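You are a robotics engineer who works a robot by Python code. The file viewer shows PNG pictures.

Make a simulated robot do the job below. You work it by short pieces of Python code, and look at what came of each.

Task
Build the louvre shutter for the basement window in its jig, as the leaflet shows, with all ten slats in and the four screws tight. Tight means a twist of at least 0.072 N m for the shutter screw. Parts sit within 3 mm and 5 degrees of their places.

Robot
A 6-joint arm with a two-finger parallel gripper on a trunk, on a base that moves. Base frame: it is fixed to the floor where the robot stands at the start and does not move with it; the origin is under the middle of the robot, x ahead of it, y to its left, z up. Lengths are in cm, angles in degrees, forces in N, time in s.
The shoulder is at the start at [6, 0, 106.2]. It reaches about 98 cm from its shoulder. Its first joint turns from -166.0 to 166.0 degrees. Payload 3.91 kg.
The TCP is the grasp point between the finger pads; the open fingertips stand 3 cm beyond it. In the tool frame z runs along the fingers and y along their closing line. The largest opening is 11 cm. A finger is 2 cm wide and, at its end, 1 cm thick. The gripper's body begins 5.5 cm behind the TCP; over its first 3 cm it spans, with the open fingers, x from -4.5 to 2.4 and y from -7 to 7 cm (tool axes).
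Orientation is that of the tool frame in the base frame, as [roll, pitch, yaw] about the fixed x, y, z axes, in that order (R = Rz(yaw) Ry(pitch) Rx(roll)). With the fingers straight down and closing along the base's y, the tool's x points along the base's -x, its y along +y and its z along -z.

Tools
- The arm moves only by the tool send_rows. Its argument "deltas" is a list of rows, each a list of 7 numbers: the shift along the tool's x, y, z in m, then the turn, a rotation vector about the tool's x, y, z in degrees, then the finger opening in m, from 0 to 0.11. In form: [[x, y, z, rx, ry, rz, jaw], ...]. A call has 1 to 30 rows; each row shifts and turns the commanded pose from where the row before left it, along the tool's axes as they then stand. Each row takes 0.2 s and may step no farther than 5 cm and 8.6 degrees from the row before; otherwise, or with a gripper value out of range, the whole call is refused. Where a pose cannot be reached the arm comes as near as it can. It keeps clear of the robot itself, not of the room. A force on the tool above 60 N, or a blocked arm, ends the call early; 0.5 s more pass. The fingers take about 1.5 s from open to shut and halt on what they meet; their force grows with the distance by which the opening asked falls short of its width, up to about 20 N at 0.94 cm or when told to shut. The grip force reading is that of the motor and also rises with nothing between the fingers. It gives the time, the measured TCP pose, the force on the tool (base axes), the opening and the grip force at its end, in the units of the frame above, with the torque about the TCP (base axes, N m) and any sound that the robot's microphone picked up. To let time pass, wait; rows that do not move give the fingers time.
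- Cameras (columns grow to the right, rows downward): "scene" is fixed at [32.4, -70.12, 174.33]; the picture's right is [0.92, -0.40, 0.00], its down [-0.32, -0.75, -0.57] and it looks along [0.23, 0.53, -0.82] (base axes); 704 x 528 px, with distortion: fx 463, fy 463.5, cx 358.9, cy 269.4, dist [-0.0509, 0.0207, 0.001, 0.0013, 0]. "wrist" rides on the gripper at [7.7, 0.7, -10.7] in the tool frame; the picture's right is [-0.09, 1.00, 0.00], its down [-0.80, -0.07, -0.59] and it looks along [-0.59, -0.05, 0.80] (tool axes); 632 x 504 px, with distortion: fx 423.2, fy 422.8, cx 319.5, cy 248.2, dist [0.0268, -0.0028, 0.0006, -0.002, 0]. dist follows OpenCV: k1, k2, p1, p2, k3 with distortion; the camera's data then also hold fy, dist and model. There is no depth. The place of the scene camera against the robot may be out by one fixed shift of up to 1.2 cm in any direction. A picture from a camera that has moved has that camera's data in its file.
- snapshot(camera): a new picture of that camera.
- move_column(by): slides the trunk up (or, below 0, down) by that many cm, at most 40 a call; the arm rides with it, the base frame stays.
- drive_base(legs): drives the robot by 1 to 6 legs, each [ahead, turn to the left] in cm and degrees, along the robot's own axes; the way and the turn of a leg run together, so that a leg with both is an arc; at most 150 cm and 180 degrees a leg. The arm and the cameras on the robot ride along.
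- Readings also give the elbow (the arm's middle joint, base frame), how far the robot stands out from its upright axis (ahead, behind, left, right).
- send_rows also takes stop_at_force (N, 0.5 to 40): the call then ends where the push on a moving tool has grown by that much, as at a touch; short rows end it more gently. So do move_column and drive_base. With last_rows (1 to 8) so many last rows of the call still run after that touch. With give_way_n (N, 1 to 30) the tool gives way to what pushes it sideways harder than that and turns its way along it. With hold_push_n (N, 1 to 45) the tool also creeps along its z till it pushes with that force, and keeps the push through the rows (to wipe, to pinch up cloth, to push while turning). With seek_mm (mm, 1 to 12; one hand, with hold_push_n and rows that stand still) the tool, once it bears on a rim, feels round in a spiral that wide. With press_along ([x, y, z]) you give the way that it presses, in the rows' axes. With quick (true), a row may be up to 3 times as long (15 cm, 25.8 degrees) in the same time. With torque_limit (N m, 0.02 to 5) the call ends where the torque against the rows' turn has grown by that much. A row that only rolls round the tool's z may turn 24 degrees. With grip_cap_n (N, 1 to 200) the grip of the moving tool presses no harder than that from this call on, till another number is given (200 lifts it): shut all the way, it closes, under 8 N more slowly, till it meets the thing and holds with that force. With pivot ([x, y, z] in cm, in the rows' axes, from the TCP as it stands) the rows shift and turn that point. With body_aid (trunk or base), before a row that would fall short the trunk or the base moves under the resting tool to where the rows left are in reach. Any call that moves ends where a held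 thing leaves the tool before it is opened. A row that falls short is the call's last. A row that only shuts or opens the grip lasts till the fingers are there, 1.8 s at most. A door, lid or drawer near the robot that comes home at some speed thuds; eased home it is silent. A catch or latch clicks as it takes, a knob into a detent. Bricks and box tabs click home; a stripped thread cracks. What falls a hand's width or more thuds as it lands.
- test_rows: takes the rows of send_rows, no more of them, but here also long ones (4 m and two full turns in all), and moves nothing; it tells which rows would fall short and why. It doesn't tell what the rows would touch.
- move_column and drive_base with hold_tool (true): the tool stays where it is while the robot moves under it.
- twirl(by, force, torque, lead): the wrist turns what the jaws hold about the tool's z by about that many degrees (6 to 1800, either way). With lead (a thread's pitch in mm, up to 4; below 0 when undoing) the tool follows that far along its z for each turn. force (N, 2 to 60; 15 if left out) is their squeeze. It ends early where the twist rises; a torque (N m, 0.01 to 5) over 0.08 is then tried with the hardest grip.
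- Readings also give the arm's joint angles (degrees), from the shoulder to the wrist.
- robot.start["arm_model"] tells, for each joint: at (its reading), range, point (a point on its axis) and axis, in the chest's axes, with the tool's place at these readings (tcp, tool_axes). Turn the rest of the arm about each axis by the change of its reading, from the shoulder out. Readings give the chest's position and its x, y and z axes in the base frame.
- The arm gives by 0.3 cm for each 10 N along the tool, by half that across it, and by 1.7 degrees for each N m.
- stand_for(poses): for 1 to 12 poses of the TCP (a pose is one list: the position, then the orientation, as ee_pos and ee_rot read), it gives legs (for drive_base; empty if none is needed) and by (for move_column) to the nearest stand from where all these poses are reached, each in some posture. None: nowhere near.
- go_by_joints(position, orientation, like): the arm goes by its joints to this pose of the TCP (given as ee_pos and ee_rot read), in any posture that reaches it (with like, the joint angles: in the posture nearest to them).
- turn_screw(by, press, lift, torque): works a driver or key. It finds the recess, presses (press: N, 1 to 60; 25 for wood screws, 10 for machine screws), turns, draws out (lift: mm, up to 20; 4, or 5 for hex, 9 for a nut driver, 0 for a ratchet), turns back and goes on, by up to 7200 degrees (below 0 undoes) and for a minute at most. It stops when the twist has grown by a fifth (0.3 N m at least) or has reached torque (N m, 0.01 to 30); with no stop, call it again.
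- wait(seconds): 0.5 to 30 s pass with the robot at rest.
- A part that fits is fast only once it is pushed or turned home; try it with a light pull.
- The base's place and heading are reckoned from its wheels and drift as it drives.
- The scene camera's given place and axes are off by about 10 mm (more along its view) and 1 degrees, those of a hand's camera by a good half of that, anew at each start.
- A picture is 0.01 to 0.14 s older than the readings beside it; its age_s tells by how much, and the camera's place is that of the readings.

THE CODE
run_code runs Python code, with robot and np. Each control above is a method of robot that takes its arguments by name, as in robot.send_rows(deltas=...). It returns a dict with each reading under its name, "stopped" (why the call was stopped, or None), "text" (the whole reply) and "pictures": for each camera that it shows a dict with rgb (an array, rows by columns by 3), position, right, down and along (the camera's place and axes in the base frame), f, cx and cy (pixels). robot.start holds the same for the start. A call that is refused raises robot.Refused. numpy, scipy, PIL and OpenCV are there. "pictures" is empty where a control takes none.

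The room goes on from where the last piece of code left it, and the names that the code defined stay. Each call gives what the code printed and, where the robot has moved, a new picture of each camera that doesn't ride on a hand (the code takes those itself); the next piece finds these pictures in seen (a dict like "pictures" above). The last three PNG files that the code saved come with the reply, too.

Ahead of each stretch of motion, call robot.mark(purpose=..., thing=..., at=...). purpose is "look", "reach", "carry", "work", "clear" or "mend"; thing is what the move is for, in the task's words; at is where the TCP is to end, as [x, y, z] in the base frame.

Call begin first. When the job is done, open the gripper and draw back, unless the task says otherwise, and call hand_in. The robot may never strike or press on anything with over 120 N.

Request:
begin()

```text
The code runs in /workdir/runs/start0.
t: 0.0
ee_pos: [27.81, -38.21, 112.85]
ee_rot: [179.9, 0.0, 180.0]
contact_force: [0.1, -0.6, -0.3]
wrist_torque: [0.01, 0.0, 0.0]
finger_gap: 11.0
finger_force: 0.1
joint angles: [60.3, 7.1, 0.0, 107.5, 0.0, 65.4, -60.3]
elbow: [10.25, -7.55, 145.38]
trunk travel left (down, up): [-48.7, 12.3]
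robot x, y, heading: [-0.24, 0.13, 0.0]
stands out: [33.1, 26.0, 26.3, 45.1]
chest position: [0.0, 0.03, 106.14]
chest axes: [[1.0, 0.0, 0.0], [0.0, 1.0, 0.0], [0.0, 0.0, 1.0]]
at 0 s; pictures: scene
```

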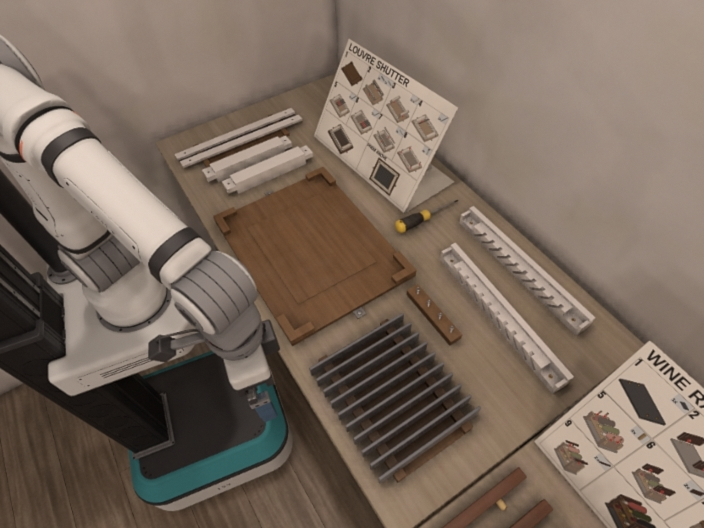

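```python
import json, os
print({k:(v if k!='pictures' else list(v.keys())) for k,v in robot.start.items()})
from PIL import Image
import cv2
p=robot.start['pictures']['scene']
print({k:v for k,v in p.items() if k!='rgb'})
im=Image.fromarray(p['rgb'])
im.resize((1408,1056),Image.LANCZOS).save('s0.png')
im.crop((300,25,480,215)).resize((1260,1330),Image.LANCZOS).save('s1.png')
r=robot.snapshot(camera='wrist')
print(r['text'])
w=r['pictures']['wrist']
print({k:v for k,v in w.items() if k!='rgb'})
Image.fromarray(w['rgb']).resize((1264,1008),Image.LANCZOS).save('w0.png')
print(os.getcwd())
```

```text
{'stopped': None, 'text': 't: 0.0\nee_pos: [27.81, -38.21, 112.85]\nee_rot: [179.9, 0.0, 180.0]\ncontact_force: [0.1, -0.6, -0.3]\nwrist_torque: [0.01, 0.0, 0.0]\nfinger_gap: 11.0\nfinger_force: 0.1\njoint angles: [60.3, 7.1, 0.0, 107.5, 0.0, 65.4, -60.3]\nelbow: [10.25, -7.55, 145.38]\ntrunk travel left (down, up): [-48.7, 12.3]\nrobot x, y, heading: [-0.24, 0.13, 0.0]\nstands out: [33.1, 26.0, 26.3, 45.1]\nchest position: [0.0, 0.03, 106.14]\nchest axes: [[1.0, 0.0, 0.0], [0.0, 1.0, 0.0], [0.0, 0.0, 1.0]]', 't': 0.0, 'ee_pos': [27.81, -38.21, 112.85], 'ee_rot': [179.9, 0.0, 180.0], 'contact_force': [0.1, -0.6, -0.3], 'wrist_torque': [0.01, 0.0, 0.0], 'finger_gap': 11.0, 'finger_force': 0.1, 'joint angles': [60.3, 7.1, 0.0, 107.5, 0.0, 65.4, -60.3], 'elbow': [10.25, -7.55, 145.38], 'trunk travel left (down, up)': [-48.7, 12.3], 'robot x, y, heading': [-0.24, 0.13, 0.0], 'stands out': [33.1, 26.0, 26.3, 45.1], 'chest position': [0.0, 0.03, 106.14], 'chest axes': [[1.0, 0.0, 0.0], [0.0, 1.0, 0.0], [0.0, 0.0, 1.0]], 'pictures': ['scene', 'wrist'], 'arm_model': {'at': [60.26, 7.11, 0.0, 107.53, -0.01, 65.37, -60.26], 'range': [[-164.0, 164.0], [-84.0, 118.0], [0.0, 0.0], [2.0, 147.0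], [-164.0, 164.0], [-115.0, 115.0], [-172.0, 172.0]], 'point': [[6.0, 0.0, -15.98], [6.0, 0.0, 0.02], [6.73, -1.29, 11.92], [10.31, -7.55, 39.24], [16.43, -18.27, 37.74], [27.78, -38.12, 27.25], [27.78, -38.12, 20.25]], 'axis': [[0.0, 0.0, -1.0], [0.8683, 0.4961, 0.0], [0.0, 0.0, 0.0], [0.8683, 0.4961, 0.0], [0.4509, -0.7892, -0.4169], [0.8683, 0.4961, -0.0001], [-0.0001, 0.0001, -1.0]], 'slides': [False, False, False, False, False, False, False], 'tcp': [27.78, -38.12, 6.75], 'tool_axes': [[-1.0, 0.0, 0.0001], [0.0, 1.0, 0.0001], [-0.0001, 0.0001, -1.0]]}}
{'position': array([ 32.4 , -70.12, 174.33]), 'right': array([ 0.9184, -0.3957,  0.    ]), 'down': array([-0.3244, -0.7529, -0.5727]), 'along': array([ 0.2266,  0.5259, -0.8198]), 'f': 463.0, 'cx': 358.9, 'cy': 269.4, 'fy': 463.5, 'dist': array([-0.0509,  0.0207,  0.001 ,  0.0013,  0.    ]), 'model': 'radial', 'age_s': 0.033}
taken
{'position': array([ 20.04, -37.55, 123.75]), 'right': array([ 8.820e-02,  9.961e-01, -5.000e-04]), 'down': array([ 0.8008, -0.0707,  0.5947]), 'along': array([ 0.5923, -0.0529, -0.8039]), 'f': 423.2, 'cx': 319.5, 'cy': 248.2, 'fy': 422.8, 'dist': array([ 0.0268, -0.0028,  0.0006, -0.002 ,  0.    ]), 'model': 'radial', 'age_s': 0.024}
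/workdir/runs/start0
at 0 s; pictures: s0.png, s1.png, w0.png
```

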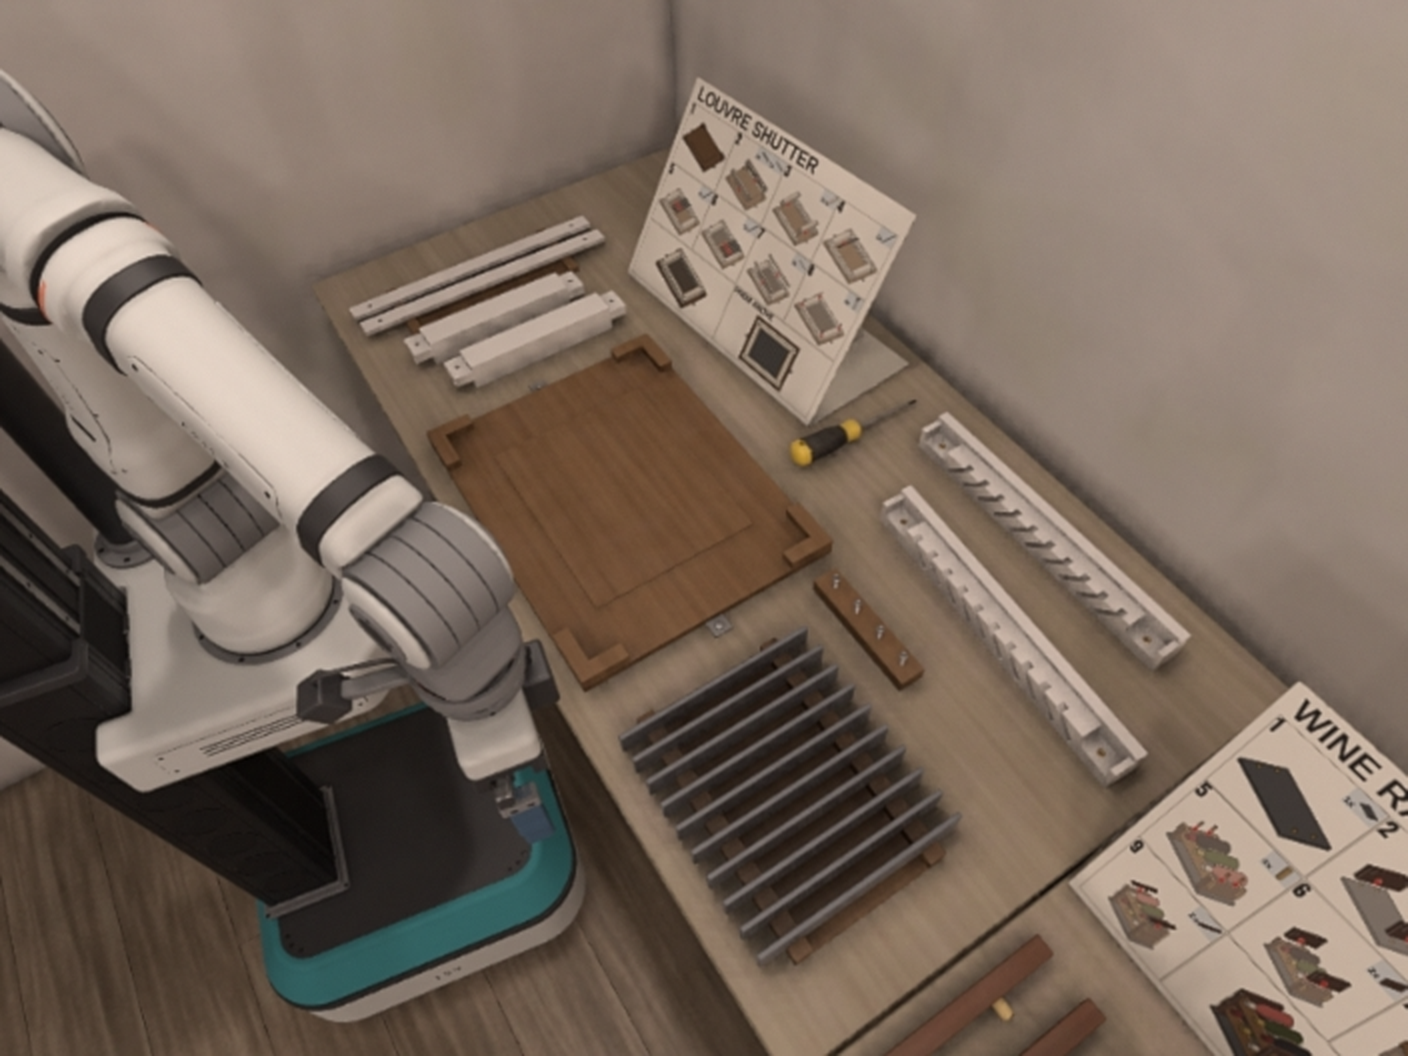

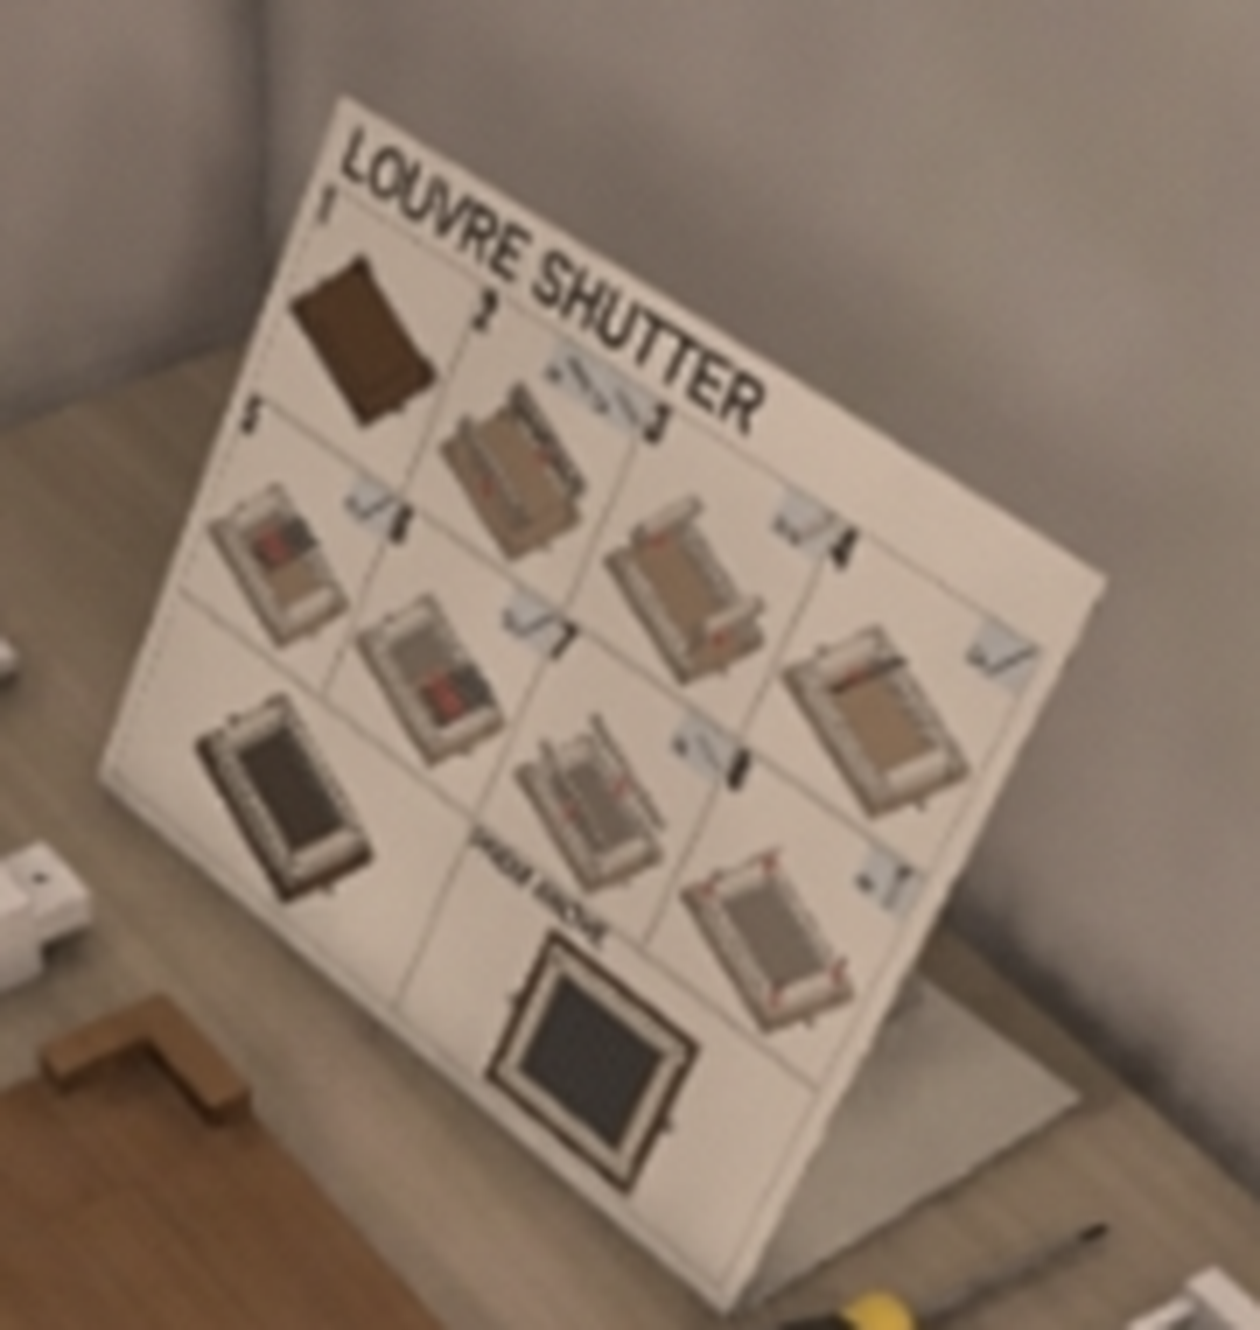

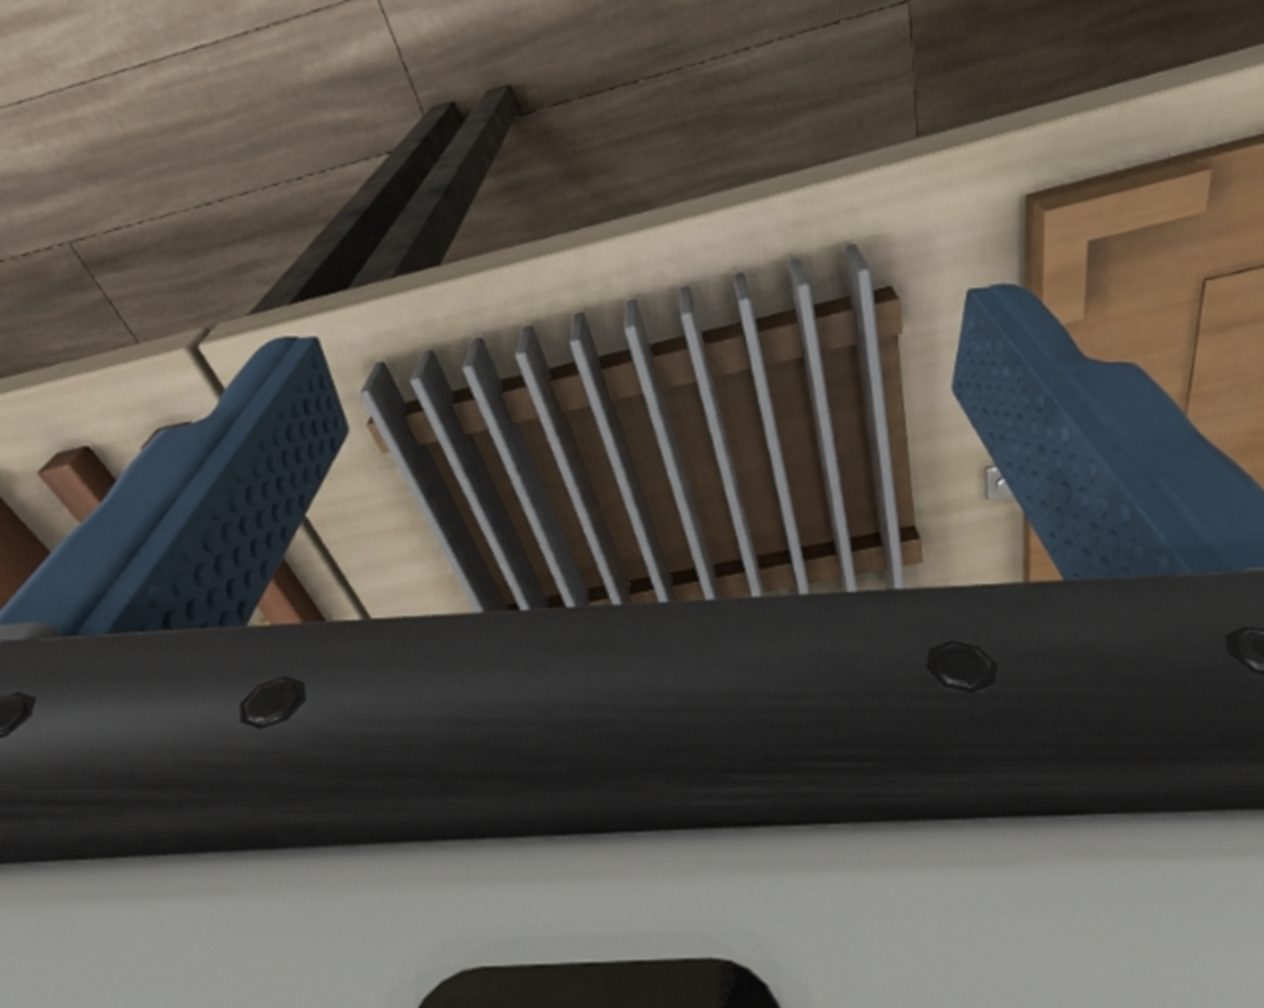

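```python
from scipy.spatial.transform import Rotation as Rot
import pickle
def avg_snap(cam,n=6):
    acc=None
    for i in range(n):
        p=robot.snapshot(camera=cam)['pictures'][cam]
        acc=p['rgb'].astype(float) if acc is None else acc+p['rgb']
    p=dict(p); p['rgb']=np.clip(acc/n+0.5,0,255).astype(np.uint8)
    return p
def Kof(p): return np.array([[p['f'],0,p['cx']],[0,p.get('fy',p['f']),p['cy']],[0,0,1.]])
def Rof(p): return np.array([p['right'],p['down'],p['along']],float)
def ray(p,uv):
    uv=np.array(uv,float).reshape(-1,1,2)
    n=cv2.undistortPoints(uv,Kof(p),np.array(p['dist'],float)).reshape(-1,2)
    d=np.c_[n,np.ones(len(n))]@Rof(p)
    return d/np.linalg.norm(d,axis=1,keepdims=True)
def onz(p,uv,z):
    d=ray(p,uv); o=np.array(p['position'],float)
    return o+d*((z-o[2])/d[:,2:3])
def proj(p,X):
    X=np.array(X,float).reshape(-1,3)
    c=(X-np.array(p['position']))@Rof(p).T
    uv,_=cv2.projectPoints(c.reshape(-1,1,3),np.zeros(3),np.zeros(3),Kof(p),np.array(p['dist'],float))
    return uv.reshape(-1,2)
def tri(obs):
    A=np.zeros((3,3));b=np.zeros(3);L=[]
    for p,uv in obs:
        d=ray(p,uv)[0];o=np.array(p['position'],float)
        M=np.eye(3)-np.outer(d,d);A+=M;b+=M@o;L.append((M,o))
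    X=np.linalg.solve(A,b)
    return X,[float(np.linalg.norm(M@(X-o))) for M,o in L]
def crop(p,box,s,name,grid=True,gamma=1.0):
    rgb=p['rgb'] if isinstance(p,dict) else p
    x0,y0,x1,y1=box
    c=rgb[y0:y1,x0:x1]
    c=cv2.resize(c,None,fx=s,fy=s,interpolation=cv2.INTER_CUBIC)
    if gamma!=1.0: c=(255*(c/255.)**gamma).astype(np.uint8)
    c=np.ascontiguousarray(c)
    if grid:
        st=10 if s>=5 else 20 if s>=3 else 50
        for x in range((x0//st+1)*st,x1,st):
            X=int((x-x0+0.5)*s); cv2.line(c,(X,0),(X,8),(255,255,0),1); cv2.putText(c,str(x),(X-12,20),0,0.38,(255,255,0),1)
        for y in range((y0//st+1)*st,y1,st):
            Y=int((y-y0+0.5)*s); cv2.line(c,(0,Y),(8,Y),(255,255,0),1); cv2.putText(c,str(y),(10,Y+4),0,0.38,(255,255,0),1)
    Image.fromarray(c).save(name)
    return c
S0=avg_snap('scene',10); W0=avg_snap('wrist',6)
crop(S0,(165,95,345,205),8,'a.png')
crop(S0,(385,190,605,400),6,'b.png')
crop(S0,(205,160,495,490),4,'c.png')
```

```text
at 0 s; pictures: a.png, b.png, c.png
```

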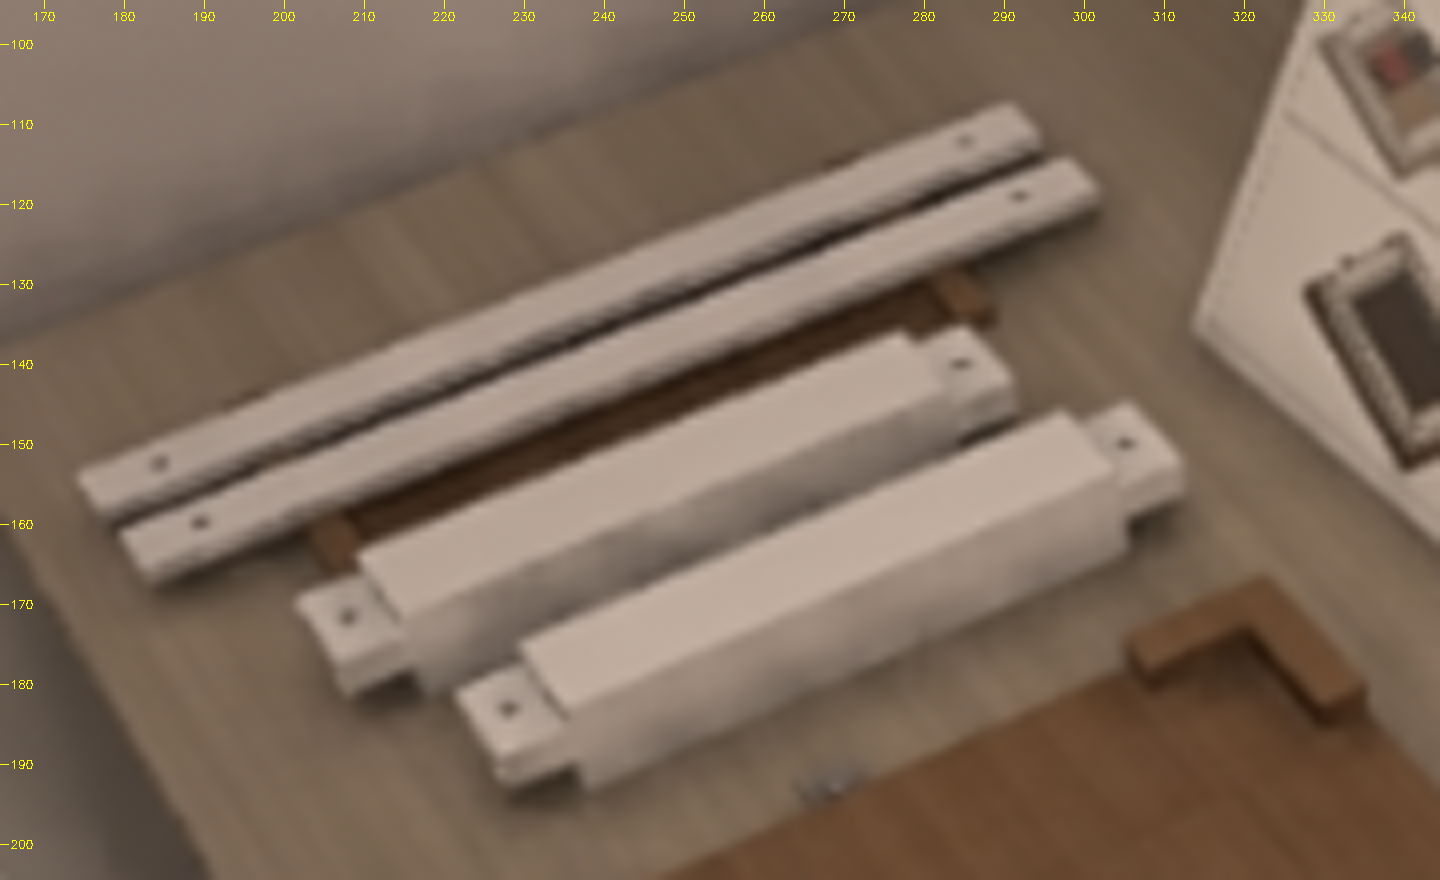

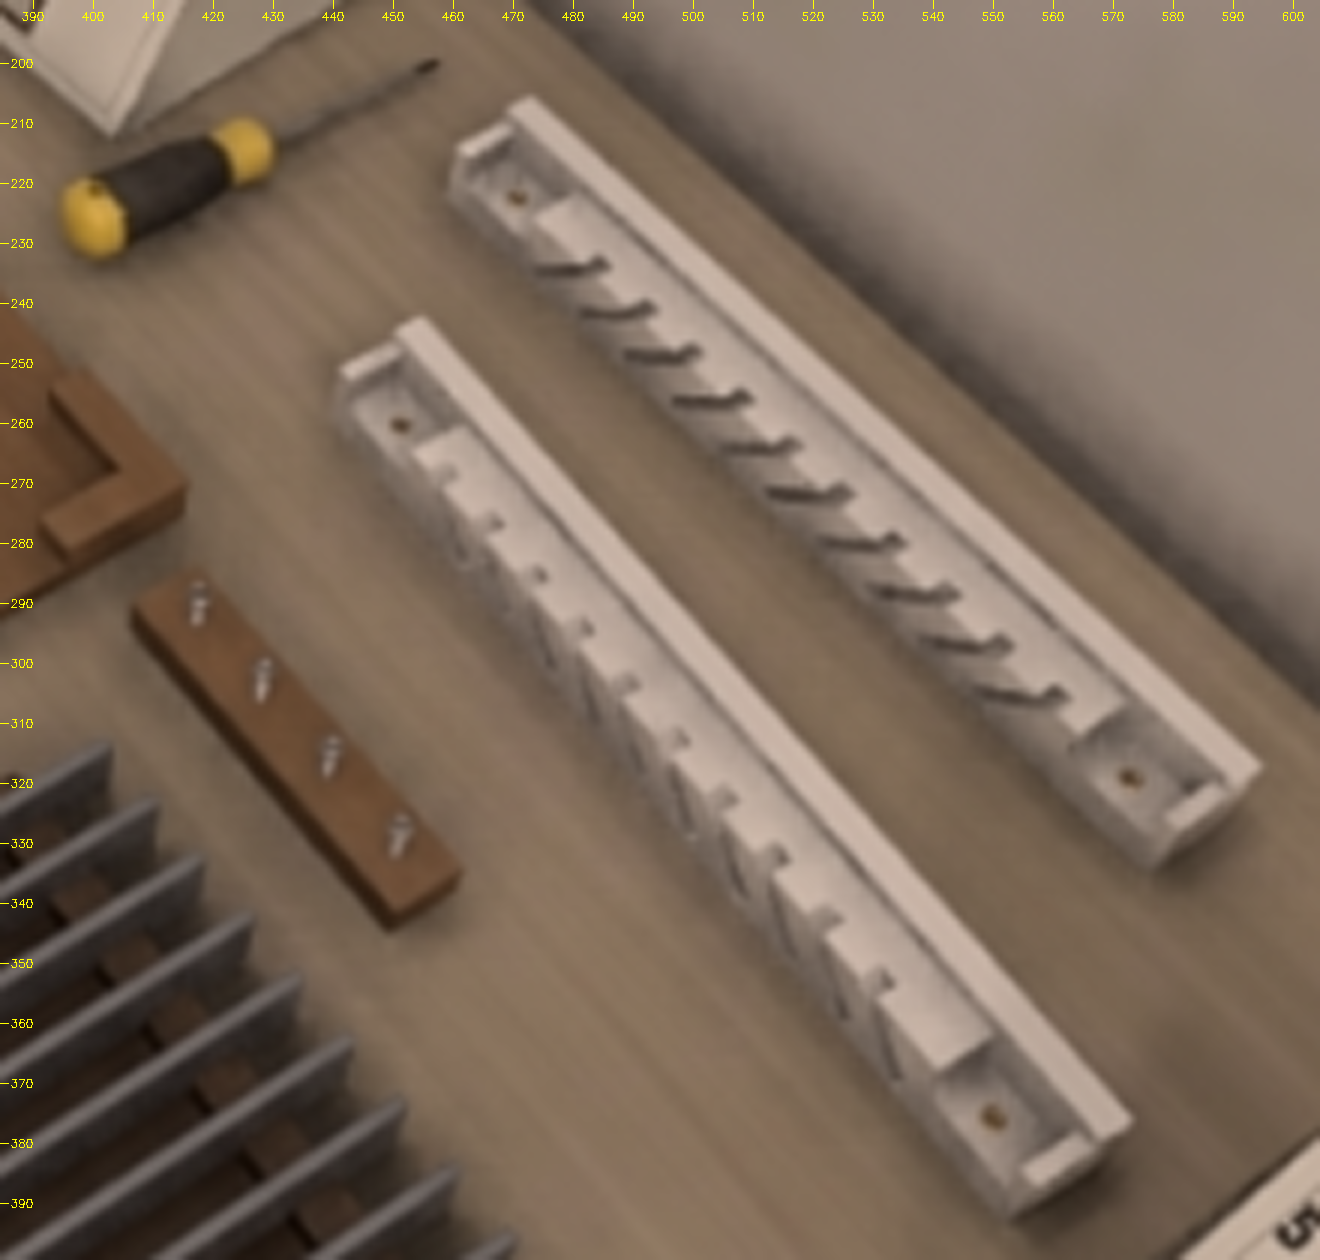

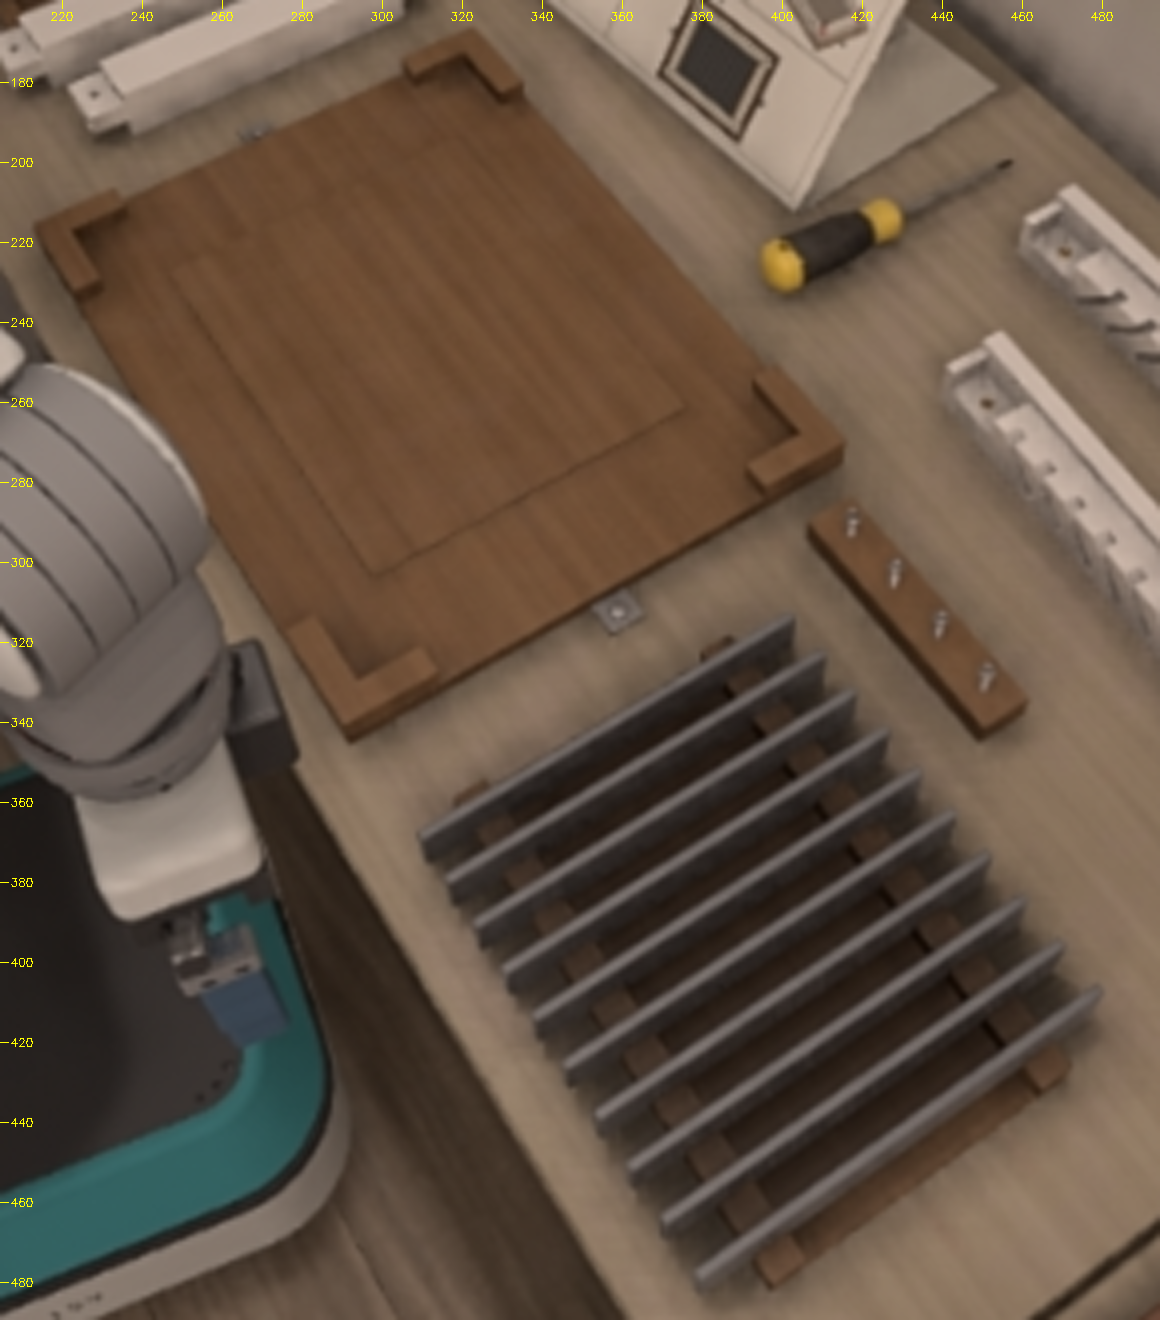

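```python
crop(W0,(160,60,632,320),3,'a.png')
crop(S0,(270,300,420,490),7,'b.png')
```

```text
at 0 s; pictures: a.png, b.png
```

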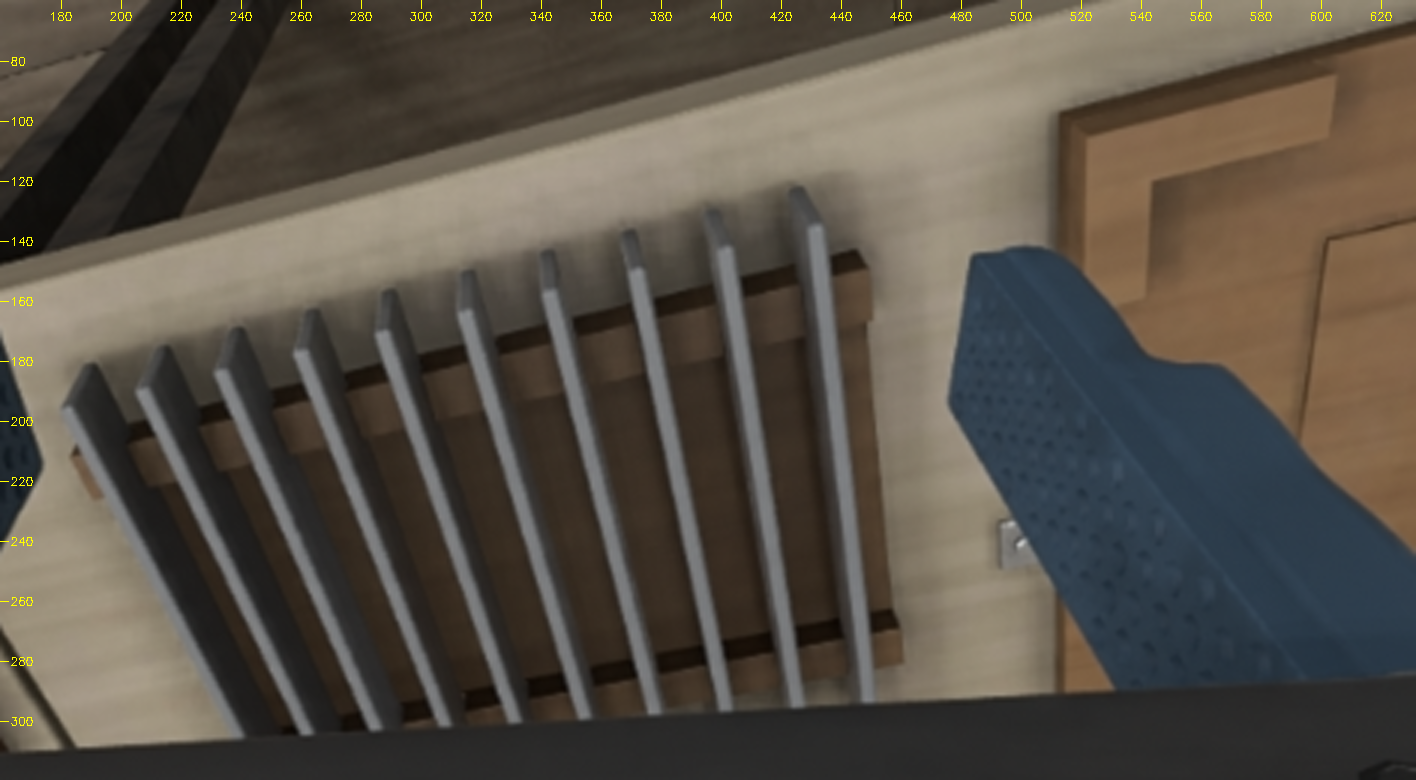

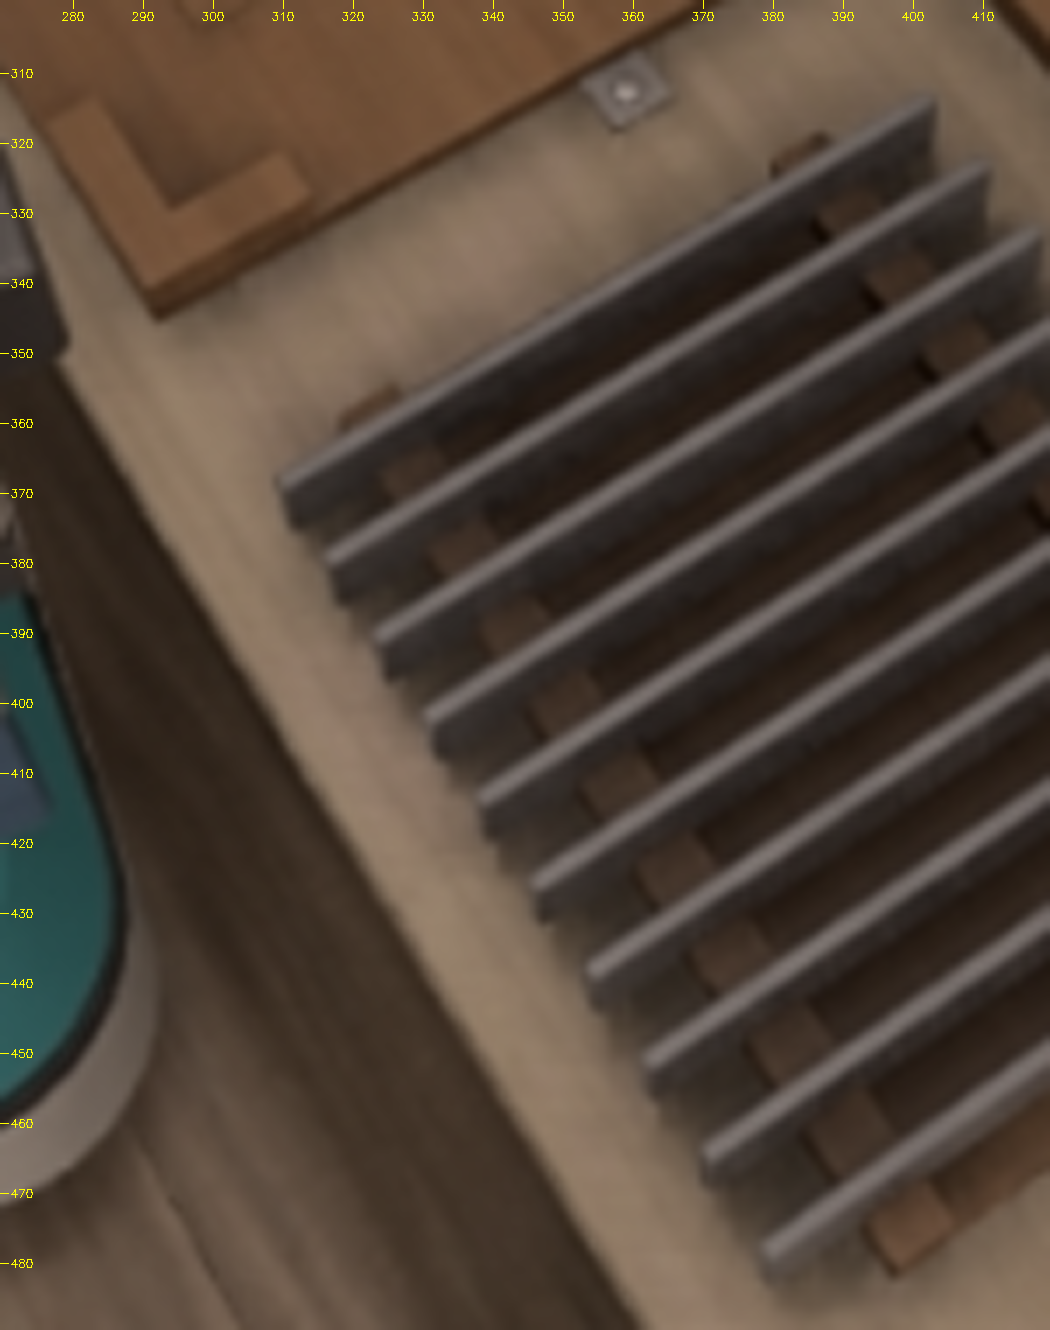

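```python
np.set_printoptions(precision=2,suppress=True,linewidth=150)
prs={'jig outer top':((291,341.3),(521.7,104.7)),'jig inner top':((294,329.5),(544,120)),'jig bottom':((292.3,345.5),(513,97.5)),
'slat1 top':((309.8,369),(431.5,135)),'slat10 top':((379.3,478.5),(183,195)),'slat5':((338.5,414.5),(315,163)),'bolt':((359,312.6),(501,241.5))}
for k,(a,b) in prs.items(): print(k,*tri([(S0,a),(W0,b)]))
```

```text
jig outer top [ 37.2  -17.49  74.96] [1.4202899624476426, 1.4202899624476433]
jig inner top [ 38.65 -15.56  76.62] [1.507623142608806, 1.507623142608814]
jig bottom [ 37.31 -17.24  71.95] [1.3381630239494635, 1.338163023949478]
slat1 top [ 38.94 -27.31  77.05] [0.9737285975178628, 0.9737285975178657]
slat10 top [ 42.9  -55.61  80.27] [0.10405226761110177, 0.10405226761110957]
slat5 [ 40.78 -40.3   78.39] [0.487131780082987, 0.4871317800829921]
bolt [ 54.54 -17.84  77.37] [1.500697558531042, 1.5006975585310498]
at 0 s; pictures: none, as the robot has not moved
```

```python
def ortho(p,z,xr,yr,s,name=None,grid=5):
    # top view: up = +x, left=+y
    xs=np.arange(xr[1],xr[0],-1/s); ys=np.arange(yr[1],yr[0],-1/s)
    Y,X=np.meshgrid(ys,xs)
    uv=proj(p,np.c_[X.ravel(),Y.ravel(),np.full(X.size,z)]).astype(np.float32)
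    im=cv2.remap(p['rgb'],uv[:,0].reshape(X.shape),uv[:,1].reshape(X.shape),cv2.INTER_CUBIC)
    if grid:
        for x in np.arange(np.ceil(xr[0]/grid)*grid,xr[1],grid):
            v=int((xr[1]-x)*s); cv2.line(im,(0,v),(10,v),(255,255,0),1); cv2.putText(im,'%g'%x,(12,v+4),0,0.4,(255,255,0),1)
        for y in np.arange(np.ceil(yr[0]/grid)*grid,yr[1],grid):
            u=int((yr[1]-y)*s); cv2.line(im,(u,0),(u,10),(255,255,0),1); cv2.putText(im,'%g'%y,(u-10,22),0,0.4,(255,255,0),1)
    if name: Image.fromarray(im).save(name)
    return im
ortho(S0,76,(20,105),(-75,70),10,'a.png')
src=np.float32([[348.5,38.5],[457.7,107.5],[403,212],[314,135.5]])
dst=np.float32([[0,0],[1400,0],[1400,1100],[0,1100]])
H=cv2.getPerspectiveTransform(src,dst)
Image.fromarray(cv2.warpPerspective(S0['rgb'],H,(1400,1100),flags=cv2.INTER_CUBIC)).save('b.png')
print(onz(S0,[(403,212),(314,135.5)],75))
```

```text
[[79.41  7.03 75.  ]
 [67.55 48.96 75.  ]]
at 0 s; pictures: a.png, b.png
```

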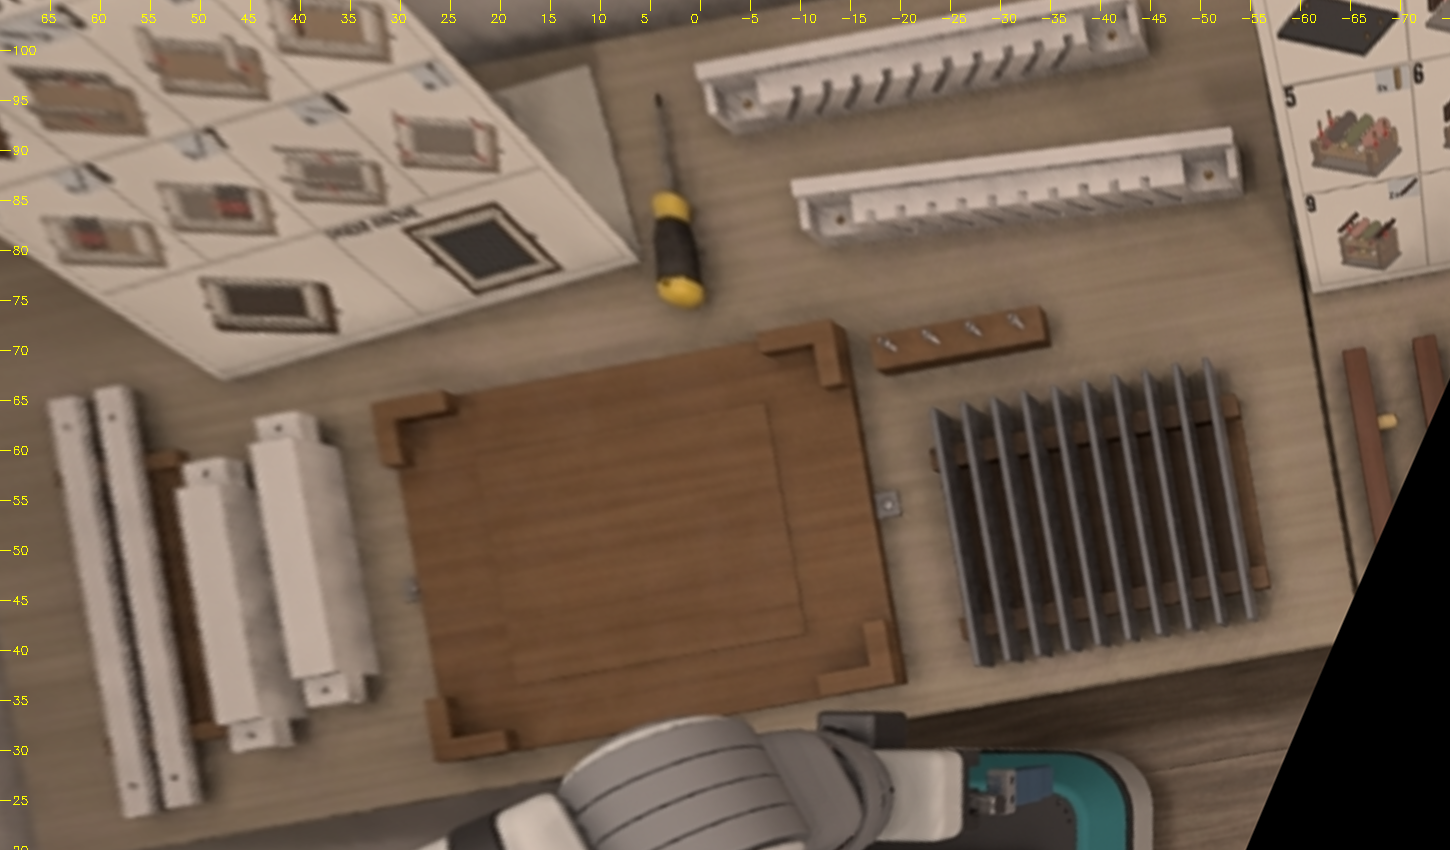

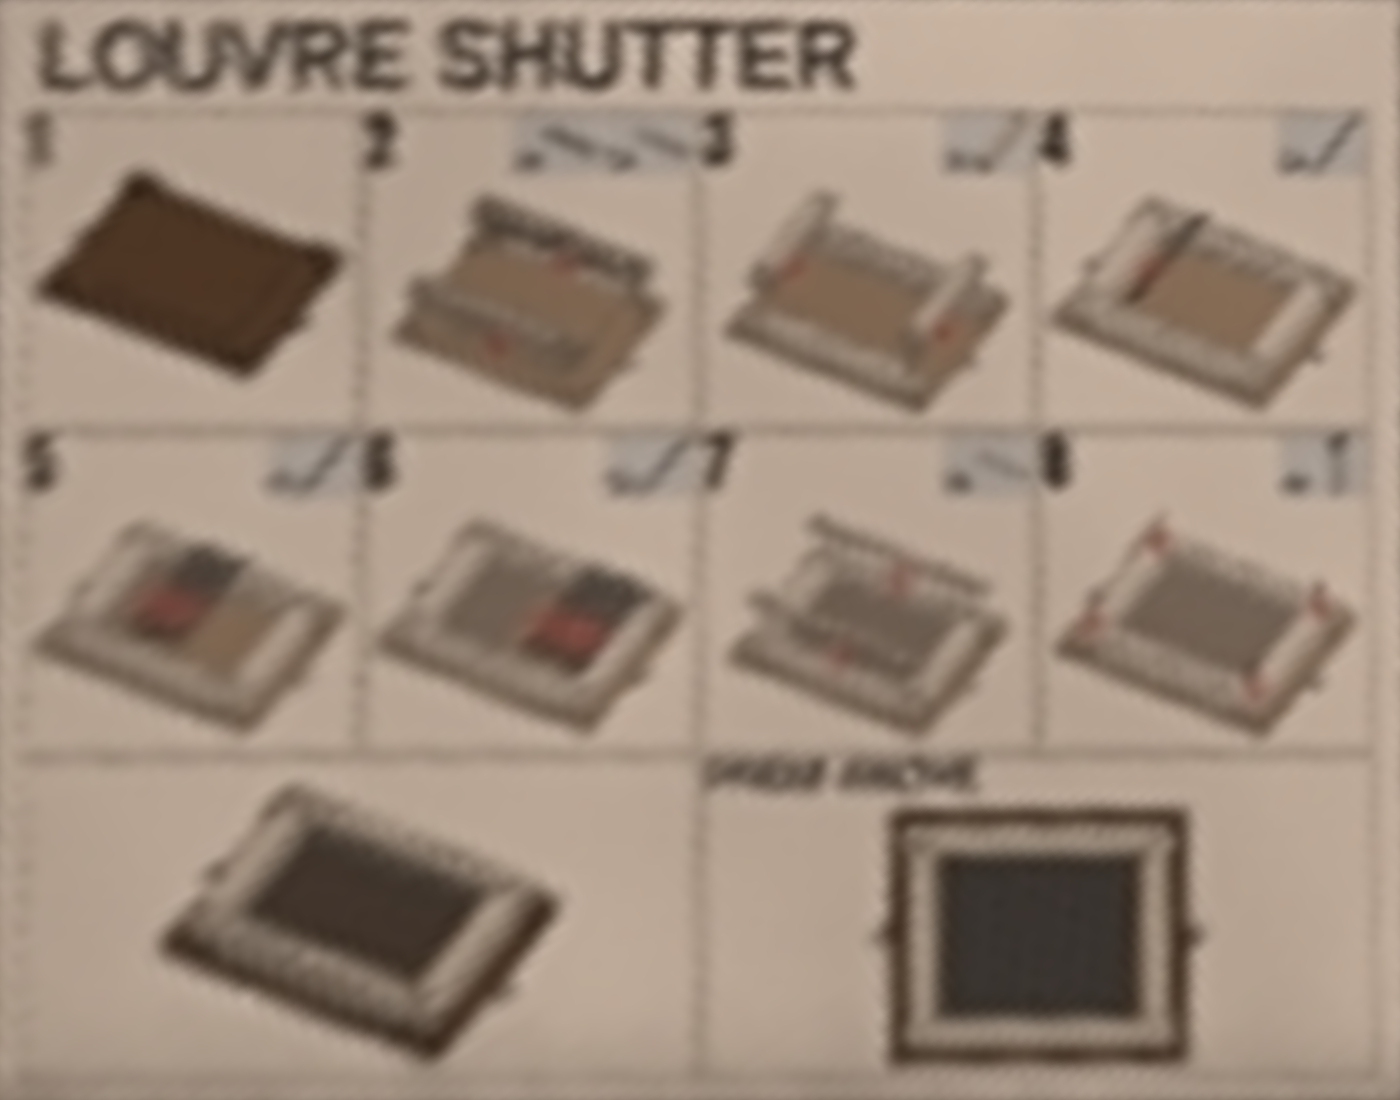

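```python
from scipy.optimize import least_squares
from scipy.spatial.transform import Slerp
AM=robot.start['arm_model']
def fk(q,chest=(0,0,106.14),head=0,allp=False):
    R=np.eye(3);t=np.zeros(3);P=[]
    for i in range(7):
        a=np.array(AM['axis'][i],float);p=np.array(AM['point'][i],float)
        P.append(R@p+t)
        if np.linalg.norm(a)<.5: continue
        Ri=Rot.from_rotvec(a/np.linalg.norm(a)*np.radians(q[i]-AM['at'][i])).as_matrix()
        t=R@(p-Ri@p)+t;R=R@Ri
    C=Rot.from_euler('z',head,degrees=True).as_matrix()
    pos=C@(R@np.array(AM['tcp'])+t)+chest; Rt=C@R@np.array(AM['tool_axes']).T
    if allp: return pos,Rt,[C@x+chest for x in P]
    return pos,Rt
JI=[0,1,3,4,5,6]
def ik(pos,R,q0,chest=(0,0,106.14),head=0):
    lo=np.array([AM['range'][i][0] for i in JI]);hi=np.array([AM['range'][i][1] for i in JI])
    def full(x):
        q=np.zeros(7);q[JI]=x;return q
    def f(x):
        p,Rt=fk(full(x),chest,head)
        return np.r_[p-pos,Rot.from_matrix(Rt@R.T).as_rotvec()*30]
    s=least_squares(f,np.clip(np.array(q0,float)[JI],lo+.01,hi-.01),bounds=(lo,hi))
    return full(s.x),float(np.linalg.norm(s.fun))
def E2R(e): return Rot.from_euler('xyz',e,degrees=True).as_matrix()
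def R2E(R): return Rot.from_matrix(R).as_euler('xyz',degrees=True)
def Rz(a): return Rot.from_euler('z',a,degrees=True).as_matrix()
def Rx(a): return Rot.from_euler('x',a,degrees=True).as_matrix()
def Ry(a): return Rot.from_euler('y',a,degrees=True).as_matrix()
RD=np.diag([-1.,1,-1])
def down(yaw): return Rz(yaw)@RD
q0=robot.start['joint angles']
print(fk(q0))
def el(p,R): return [float(x) for x in p]+[float(x) for x in R2E(R)]
for name,P in {'B':[el((96,-22,79),down(-81))],'A':[el((84,-31,79),down(-83))],
   'B+far':[el((96,-22,79),down(-81)),el((66,9,80),down(-81))],
   'all':[el((96,-22,79),down(-81)),el((66,9,80),down(-81)),el((84,-31,79),down(-83)),el((36,4,80),down(99))]}.items():
    print(name,robot.stand_for(poses=P))
print(onz(S0,[(50,372),(70,394),(180,352),(63,290)],90))
crop(S0,(0,200,320,528),4,'a.png',gamma=0.7)
```

```text
(array([ 27.76, -38.14, 112.92]), array([[-1.,  0.,  0.],
       [ 0.,  1.,  0.],
       [-0.,  0., -1.]]))
B {'stopped': None, 'text': 'legs: [[0.0, -26.6], [33.54, 0.0], [0.0, 26.6]]\nby: -20.0', 'legs': [[0.0, -26.6], [33.54, 0.0], [0.0, 26.6]], 'by': -20.0, 'pictures': {}}
A {'stopped': None, 'text': 'legs: [[0.0, -33.7], [27.04, 0.0], [0.0, 33.7]]\nby: 10.0', 'legs': [[0.0, -33.7], [27.04, 0.0], [0.0, 33.7]], 'by': 10.0, 'pictures': {}}
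B+far {'stopped': None, 'text': 'legs: [[0.0, -26.6], [33.54, 0.0], [0.0, 26.6]]\nby: 10.0', 'legs': [[0.0, -26.6], [33.54, 0.0], [0.0, 26.6]], 'by': 10.0, 'pictures': {}}
all {'stopped': None, 'text': 'legs: [[0.0, -36.9], [37.5, 0.0], [0.0, 36.9]]\nby: -20.0', 'legs': [[0.0, -36.9], [37.5, 0.0], [0.0, 36.9]], 'by': -20.0, 'pictures': {}}
[[ -9.7  -14.49  90.  ]
 [ -6.29 -20.74  90.  ]
 [ 15.02 -20.31  90.  ]
 [ -6.21   4.71  90.  ]]
at 0 s; pictures: scene, a.png
```

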